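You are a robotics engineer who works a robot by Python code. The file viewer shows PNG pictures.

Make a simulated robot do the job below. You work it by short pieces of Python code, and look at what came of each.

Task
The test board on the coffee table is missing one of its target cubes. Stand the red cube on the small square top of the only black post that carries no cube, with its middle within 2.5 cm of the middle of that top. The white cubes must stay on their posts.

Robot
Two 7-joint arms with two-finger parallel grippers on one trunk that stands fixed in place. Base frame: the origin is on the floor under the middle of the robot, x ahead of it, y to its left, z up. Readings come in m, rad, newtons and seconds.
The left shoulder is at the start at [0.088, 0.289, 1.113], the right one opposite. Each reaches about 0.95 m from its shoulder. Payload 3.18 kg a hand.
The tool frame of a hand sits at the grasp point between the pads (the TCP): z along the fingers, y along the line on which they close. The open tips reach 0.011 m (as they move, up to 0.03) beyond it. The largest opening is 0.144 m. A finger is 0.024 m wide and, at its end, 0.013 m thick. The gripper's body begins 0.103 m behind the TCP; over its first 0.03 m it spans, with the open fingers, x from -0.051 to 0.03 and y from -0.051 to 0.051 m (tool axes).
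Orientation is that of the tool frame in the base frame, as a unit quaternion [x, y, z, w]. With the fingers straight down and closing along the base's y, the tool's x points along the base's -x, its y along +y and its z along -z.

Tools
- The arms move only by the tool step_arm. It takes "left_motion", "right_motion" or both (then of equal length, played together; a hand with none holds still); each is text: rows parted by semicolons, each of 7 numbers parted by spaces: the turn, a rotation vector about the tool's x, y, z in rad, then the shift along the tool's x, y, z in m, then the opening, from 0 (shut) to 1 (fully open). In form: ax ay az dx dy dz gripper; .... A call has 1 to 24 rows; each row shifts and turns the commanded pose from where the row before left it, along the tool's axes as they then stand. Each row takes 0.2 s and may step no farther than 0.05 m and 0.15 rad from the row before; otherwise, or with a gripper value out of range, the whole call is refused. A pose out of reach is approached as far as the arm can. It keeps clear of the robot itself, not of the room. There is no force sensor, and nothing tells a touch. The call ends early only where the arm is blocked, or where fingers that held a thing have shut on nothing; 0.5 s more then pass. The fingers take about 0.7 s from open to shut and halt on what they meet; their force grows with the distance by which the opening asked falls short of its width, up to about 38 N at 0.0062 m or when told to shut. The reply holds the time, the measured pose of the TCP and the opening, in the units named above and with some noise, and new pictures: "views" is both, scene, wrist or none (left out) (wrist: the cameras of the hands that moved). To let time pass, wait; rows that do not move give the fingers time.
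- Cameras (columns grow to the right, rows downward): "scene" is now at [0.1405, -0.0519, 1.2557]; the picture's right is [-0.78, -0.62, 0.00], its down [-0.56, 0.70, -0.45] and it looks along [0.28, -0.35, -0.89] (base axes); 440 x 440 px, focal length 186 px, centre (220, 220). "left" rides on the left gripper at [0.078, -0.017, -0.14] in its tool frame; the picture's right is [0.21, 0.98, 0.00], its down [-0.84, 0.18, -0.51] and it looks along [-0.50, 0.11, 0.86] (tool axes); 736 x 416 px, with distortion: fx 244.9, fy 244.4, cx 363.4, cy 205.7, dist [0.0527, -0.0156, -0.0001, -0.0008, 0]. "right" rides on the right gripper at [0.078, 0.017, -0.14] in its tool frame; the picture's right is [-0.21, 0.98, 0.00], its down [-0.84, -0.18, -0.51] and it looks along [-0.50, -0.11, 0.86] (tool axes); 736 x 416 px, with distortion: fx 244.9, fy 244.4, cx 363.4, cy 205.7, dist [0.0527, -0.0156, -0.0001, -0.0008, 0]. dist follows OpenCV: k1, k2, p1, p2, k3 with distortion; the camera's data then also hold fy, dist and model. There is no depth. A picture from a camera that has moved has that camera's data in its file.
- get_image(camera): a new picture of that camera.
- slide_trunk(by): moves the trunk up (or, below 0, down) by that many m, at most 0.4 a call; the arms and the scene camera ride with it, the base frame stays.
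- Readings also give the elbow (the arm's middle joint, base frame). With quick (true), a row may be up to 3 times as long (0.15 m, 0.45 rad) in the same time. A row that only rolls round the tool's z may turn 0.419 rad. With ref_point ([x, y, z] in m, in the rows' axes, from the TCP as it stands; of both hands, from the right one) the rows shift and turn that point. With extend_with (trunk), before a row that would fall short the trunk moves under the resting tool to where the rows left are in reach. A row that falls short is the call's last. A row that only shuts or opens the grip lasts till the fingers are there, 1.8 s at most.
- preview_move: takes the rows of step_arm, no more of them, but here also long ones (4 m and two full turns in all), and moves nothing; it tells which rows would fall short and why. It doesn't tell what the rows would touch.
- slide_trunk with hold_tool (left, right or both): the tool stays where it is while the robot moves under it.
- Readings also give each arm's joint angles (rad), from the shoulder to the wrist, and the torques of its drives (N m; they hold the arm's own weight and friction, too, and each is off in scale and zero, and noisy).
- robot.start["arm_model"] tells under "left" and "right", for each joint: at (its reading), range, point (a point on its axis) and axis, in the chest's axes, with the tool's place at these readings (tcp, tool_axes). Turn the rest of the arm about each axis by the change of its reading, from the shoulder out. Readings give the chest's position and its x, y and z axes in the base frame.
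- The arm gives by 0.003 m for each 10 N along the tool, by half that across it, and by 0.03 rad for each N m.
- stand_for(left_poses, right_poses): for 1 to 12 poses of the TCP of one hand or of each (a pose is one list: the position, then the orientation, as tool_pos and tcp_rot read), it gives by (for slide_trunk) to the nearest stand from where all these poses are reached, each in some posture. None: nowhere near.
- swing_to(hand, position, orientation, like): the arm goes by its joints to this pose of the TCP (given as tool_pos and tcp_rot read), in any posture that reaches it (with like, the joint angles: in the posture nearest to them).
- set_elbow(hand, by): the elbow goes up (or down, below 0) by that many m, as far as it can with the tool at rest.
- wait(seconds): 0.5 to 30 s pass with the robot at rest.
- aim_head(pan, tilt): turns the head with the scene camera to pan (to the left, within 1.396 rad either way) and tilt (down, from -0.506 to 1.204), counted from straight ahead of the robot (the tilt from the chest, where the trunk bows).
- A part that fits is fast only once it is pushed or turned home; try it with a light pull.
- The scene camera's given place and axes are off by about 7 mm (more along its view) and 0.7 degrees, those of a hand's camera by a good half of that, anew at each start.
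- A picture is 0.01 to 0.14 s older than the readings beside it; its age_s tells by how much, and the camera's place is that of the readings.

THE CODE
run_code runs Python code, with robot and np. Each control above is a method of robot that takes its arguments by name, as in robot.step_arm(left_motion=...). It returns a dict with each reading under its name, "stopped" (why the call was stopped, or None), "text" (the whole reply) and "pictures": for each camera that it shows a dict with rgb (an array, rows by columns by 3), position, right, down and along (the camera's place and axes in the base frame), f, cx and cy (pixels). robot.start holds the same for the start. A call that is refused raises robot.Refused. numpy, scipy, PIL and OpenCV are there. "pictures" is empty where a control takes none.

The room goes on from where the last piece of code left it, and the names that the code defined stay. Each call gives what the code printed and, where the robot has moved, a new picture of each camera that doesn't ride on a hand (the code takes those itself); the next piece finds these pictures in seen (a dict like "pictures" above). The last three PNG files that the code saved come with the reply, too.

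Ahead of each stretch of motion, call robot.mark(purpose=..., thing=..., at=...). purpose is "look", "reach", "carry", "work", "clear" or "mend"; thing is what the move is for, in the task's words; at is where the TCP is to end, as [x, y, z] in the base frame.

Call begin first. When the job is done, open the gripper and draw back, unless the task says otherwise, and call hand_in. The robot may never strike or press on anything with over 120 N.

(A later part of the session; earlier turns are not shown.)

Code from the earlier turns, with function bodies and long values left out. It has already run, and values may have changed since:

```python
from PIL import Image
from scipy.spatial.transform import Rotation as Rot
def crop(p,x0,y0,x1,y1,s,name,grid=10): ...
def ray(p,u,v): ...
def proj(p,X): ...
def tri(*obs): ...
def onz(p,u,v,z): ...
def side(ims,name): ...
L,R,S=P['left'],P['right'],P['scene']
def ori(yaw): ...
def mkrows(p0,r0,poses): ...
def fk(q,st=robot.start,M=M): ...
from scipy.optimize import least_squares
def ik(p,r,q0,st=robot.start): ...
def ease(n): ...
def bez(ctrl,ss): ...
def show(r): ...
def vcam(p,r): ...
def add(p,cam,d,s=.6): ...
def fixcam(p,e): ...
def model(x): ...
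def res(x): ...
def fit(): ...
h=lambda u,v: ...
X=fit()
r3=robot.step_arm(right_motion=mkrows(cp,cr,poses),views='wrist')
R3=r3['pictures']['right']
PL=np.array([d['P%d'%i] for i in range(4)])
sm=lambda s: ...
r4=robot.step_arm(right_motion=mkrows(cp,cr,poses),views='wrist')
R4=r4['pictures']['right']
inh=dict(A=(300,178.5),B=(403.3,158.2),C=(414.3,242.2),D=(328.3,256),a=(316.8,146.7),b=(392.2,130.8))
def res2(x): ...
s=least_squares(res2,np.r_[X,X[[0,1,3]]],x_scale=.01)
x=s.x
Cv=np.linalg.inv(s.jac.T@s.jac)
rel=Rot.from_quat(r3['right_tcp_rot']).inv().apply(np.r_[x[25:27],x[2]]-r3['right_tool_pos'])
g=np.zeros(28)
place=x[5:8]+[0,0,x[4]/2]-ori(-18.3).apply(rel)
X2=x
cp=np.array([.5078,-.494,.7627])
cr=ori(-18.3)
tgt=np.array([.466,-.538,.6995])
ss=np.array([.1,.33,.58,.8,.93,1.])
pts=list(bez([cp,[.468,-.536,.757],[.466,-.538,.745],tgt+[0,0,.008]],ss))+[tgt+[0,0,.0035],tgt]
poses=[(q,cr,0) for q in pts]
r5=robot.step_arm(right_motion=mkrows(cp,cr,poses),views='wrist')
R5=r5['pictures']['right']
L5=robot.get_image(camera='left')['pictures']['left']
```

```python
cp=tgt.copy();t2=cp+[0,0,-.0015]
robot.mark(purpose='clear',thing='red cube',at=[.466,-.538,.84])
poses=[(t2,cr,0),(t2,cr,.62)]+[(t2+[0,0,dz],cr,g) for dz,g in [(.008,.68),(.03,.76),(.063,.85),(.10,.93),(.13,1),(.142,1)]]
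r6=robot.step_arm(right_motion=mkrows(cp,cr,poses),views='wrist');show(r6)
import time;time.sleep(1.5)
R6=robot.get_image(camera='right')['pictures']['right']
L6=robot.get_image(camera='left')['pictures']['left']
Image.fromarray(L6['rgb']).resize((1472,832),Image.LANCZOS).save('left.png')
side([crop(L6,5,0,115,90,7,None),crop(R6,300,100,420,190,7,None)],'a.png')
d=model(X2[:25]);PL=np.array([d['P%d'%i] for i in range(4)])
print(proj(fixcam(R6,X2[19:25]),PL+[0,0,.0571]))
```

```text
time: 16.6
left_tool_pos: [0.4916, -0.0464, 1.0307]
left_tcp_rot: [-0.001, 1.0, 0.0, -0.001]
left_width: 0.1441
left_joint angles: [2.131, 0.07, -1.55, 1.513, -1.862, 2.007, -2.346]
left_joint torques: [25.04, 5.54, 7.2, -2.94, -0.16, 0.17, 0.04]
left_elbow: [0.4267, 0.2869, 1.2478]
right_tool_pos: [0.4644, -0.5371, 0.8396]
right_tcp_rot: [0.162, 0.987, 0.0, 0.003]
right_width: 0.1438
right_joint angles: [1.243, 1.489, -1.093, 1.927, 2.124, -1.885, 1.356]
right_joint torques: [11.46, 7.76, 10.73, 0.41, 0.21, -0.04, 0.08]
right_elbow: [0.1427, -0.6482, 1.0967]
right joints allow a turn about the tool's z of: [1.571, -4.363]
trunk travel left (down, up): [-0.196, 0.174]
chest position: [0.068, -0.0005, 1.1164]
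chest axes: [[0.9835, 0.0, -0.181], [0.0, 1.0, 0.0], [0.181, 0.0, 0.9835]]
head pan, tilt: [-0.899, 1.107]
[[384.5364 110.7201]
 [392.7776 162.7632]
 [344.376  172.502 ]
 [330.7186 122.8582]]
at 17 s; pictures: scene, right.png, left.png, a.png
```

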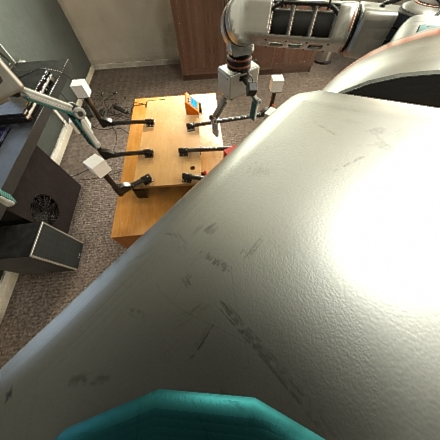

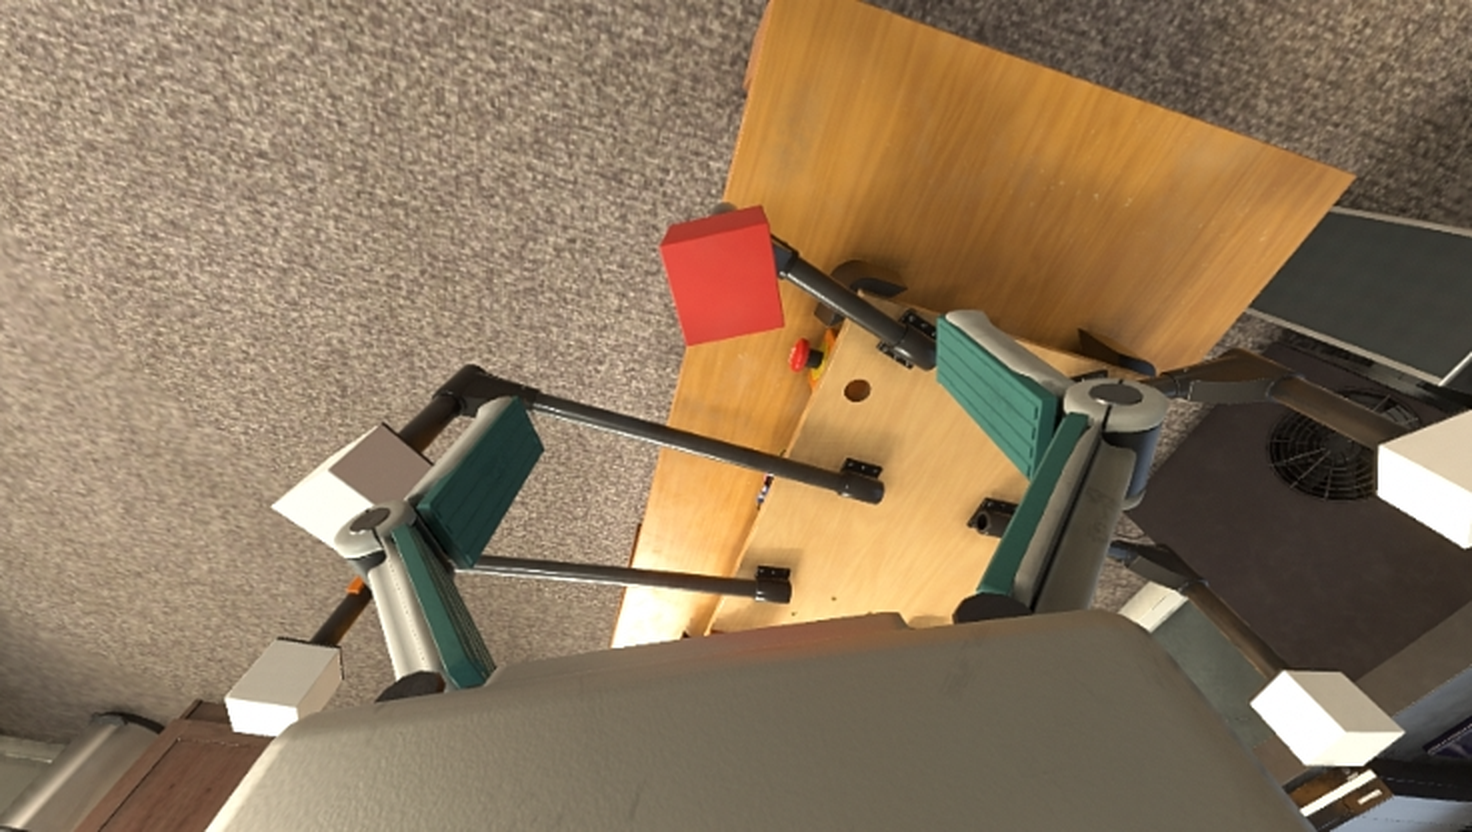

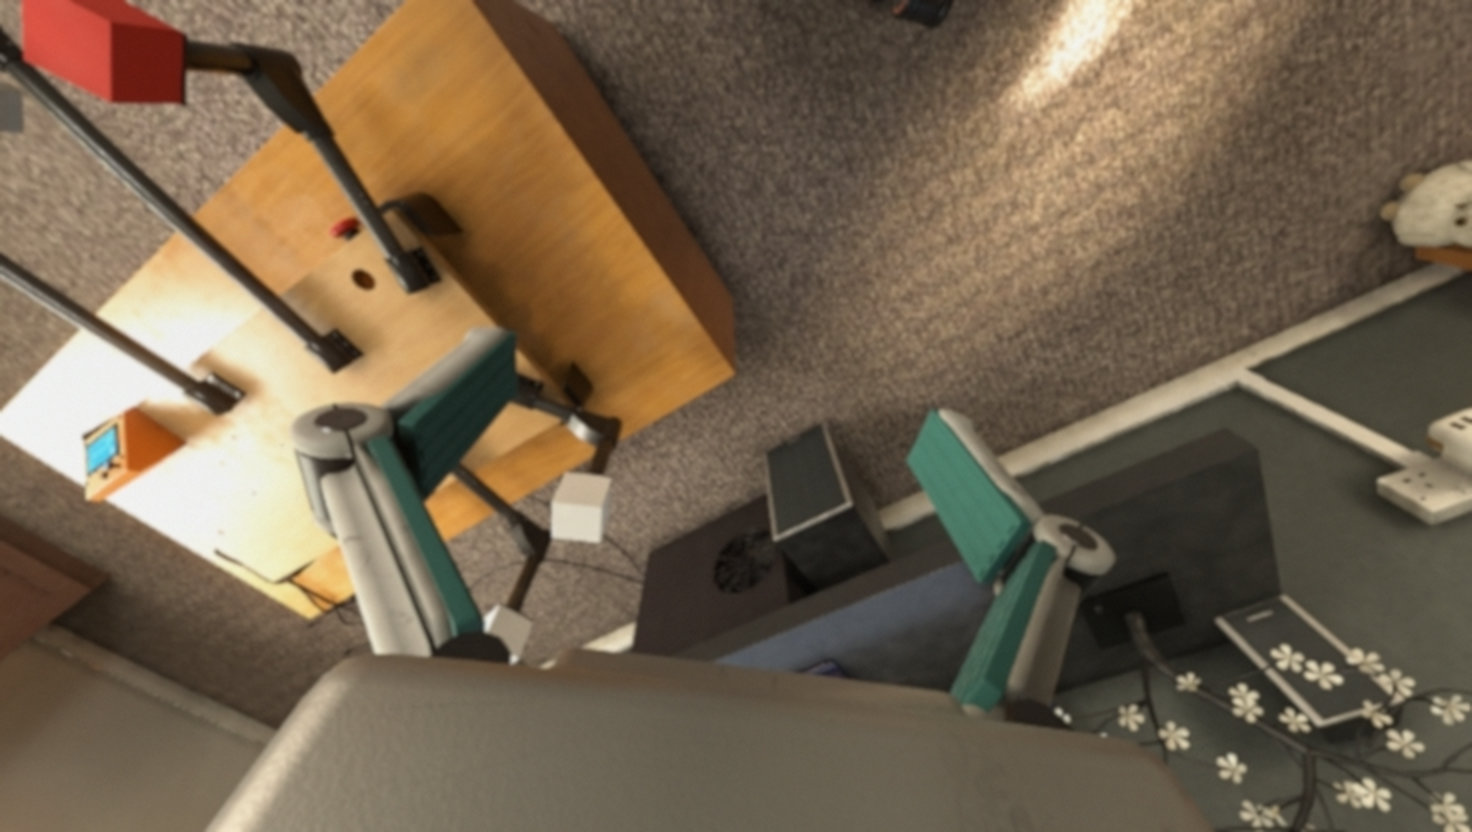

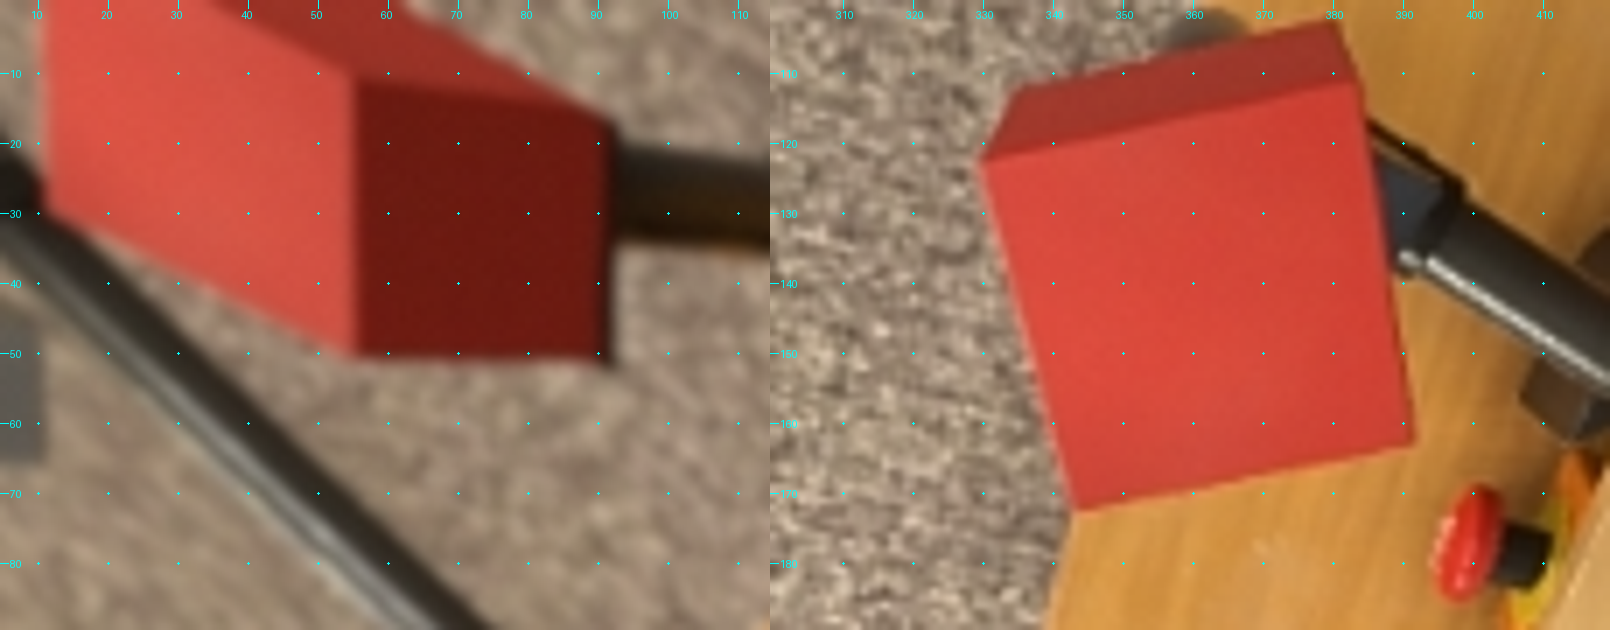

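Request:
hand_in()

```text
Handed in.
```

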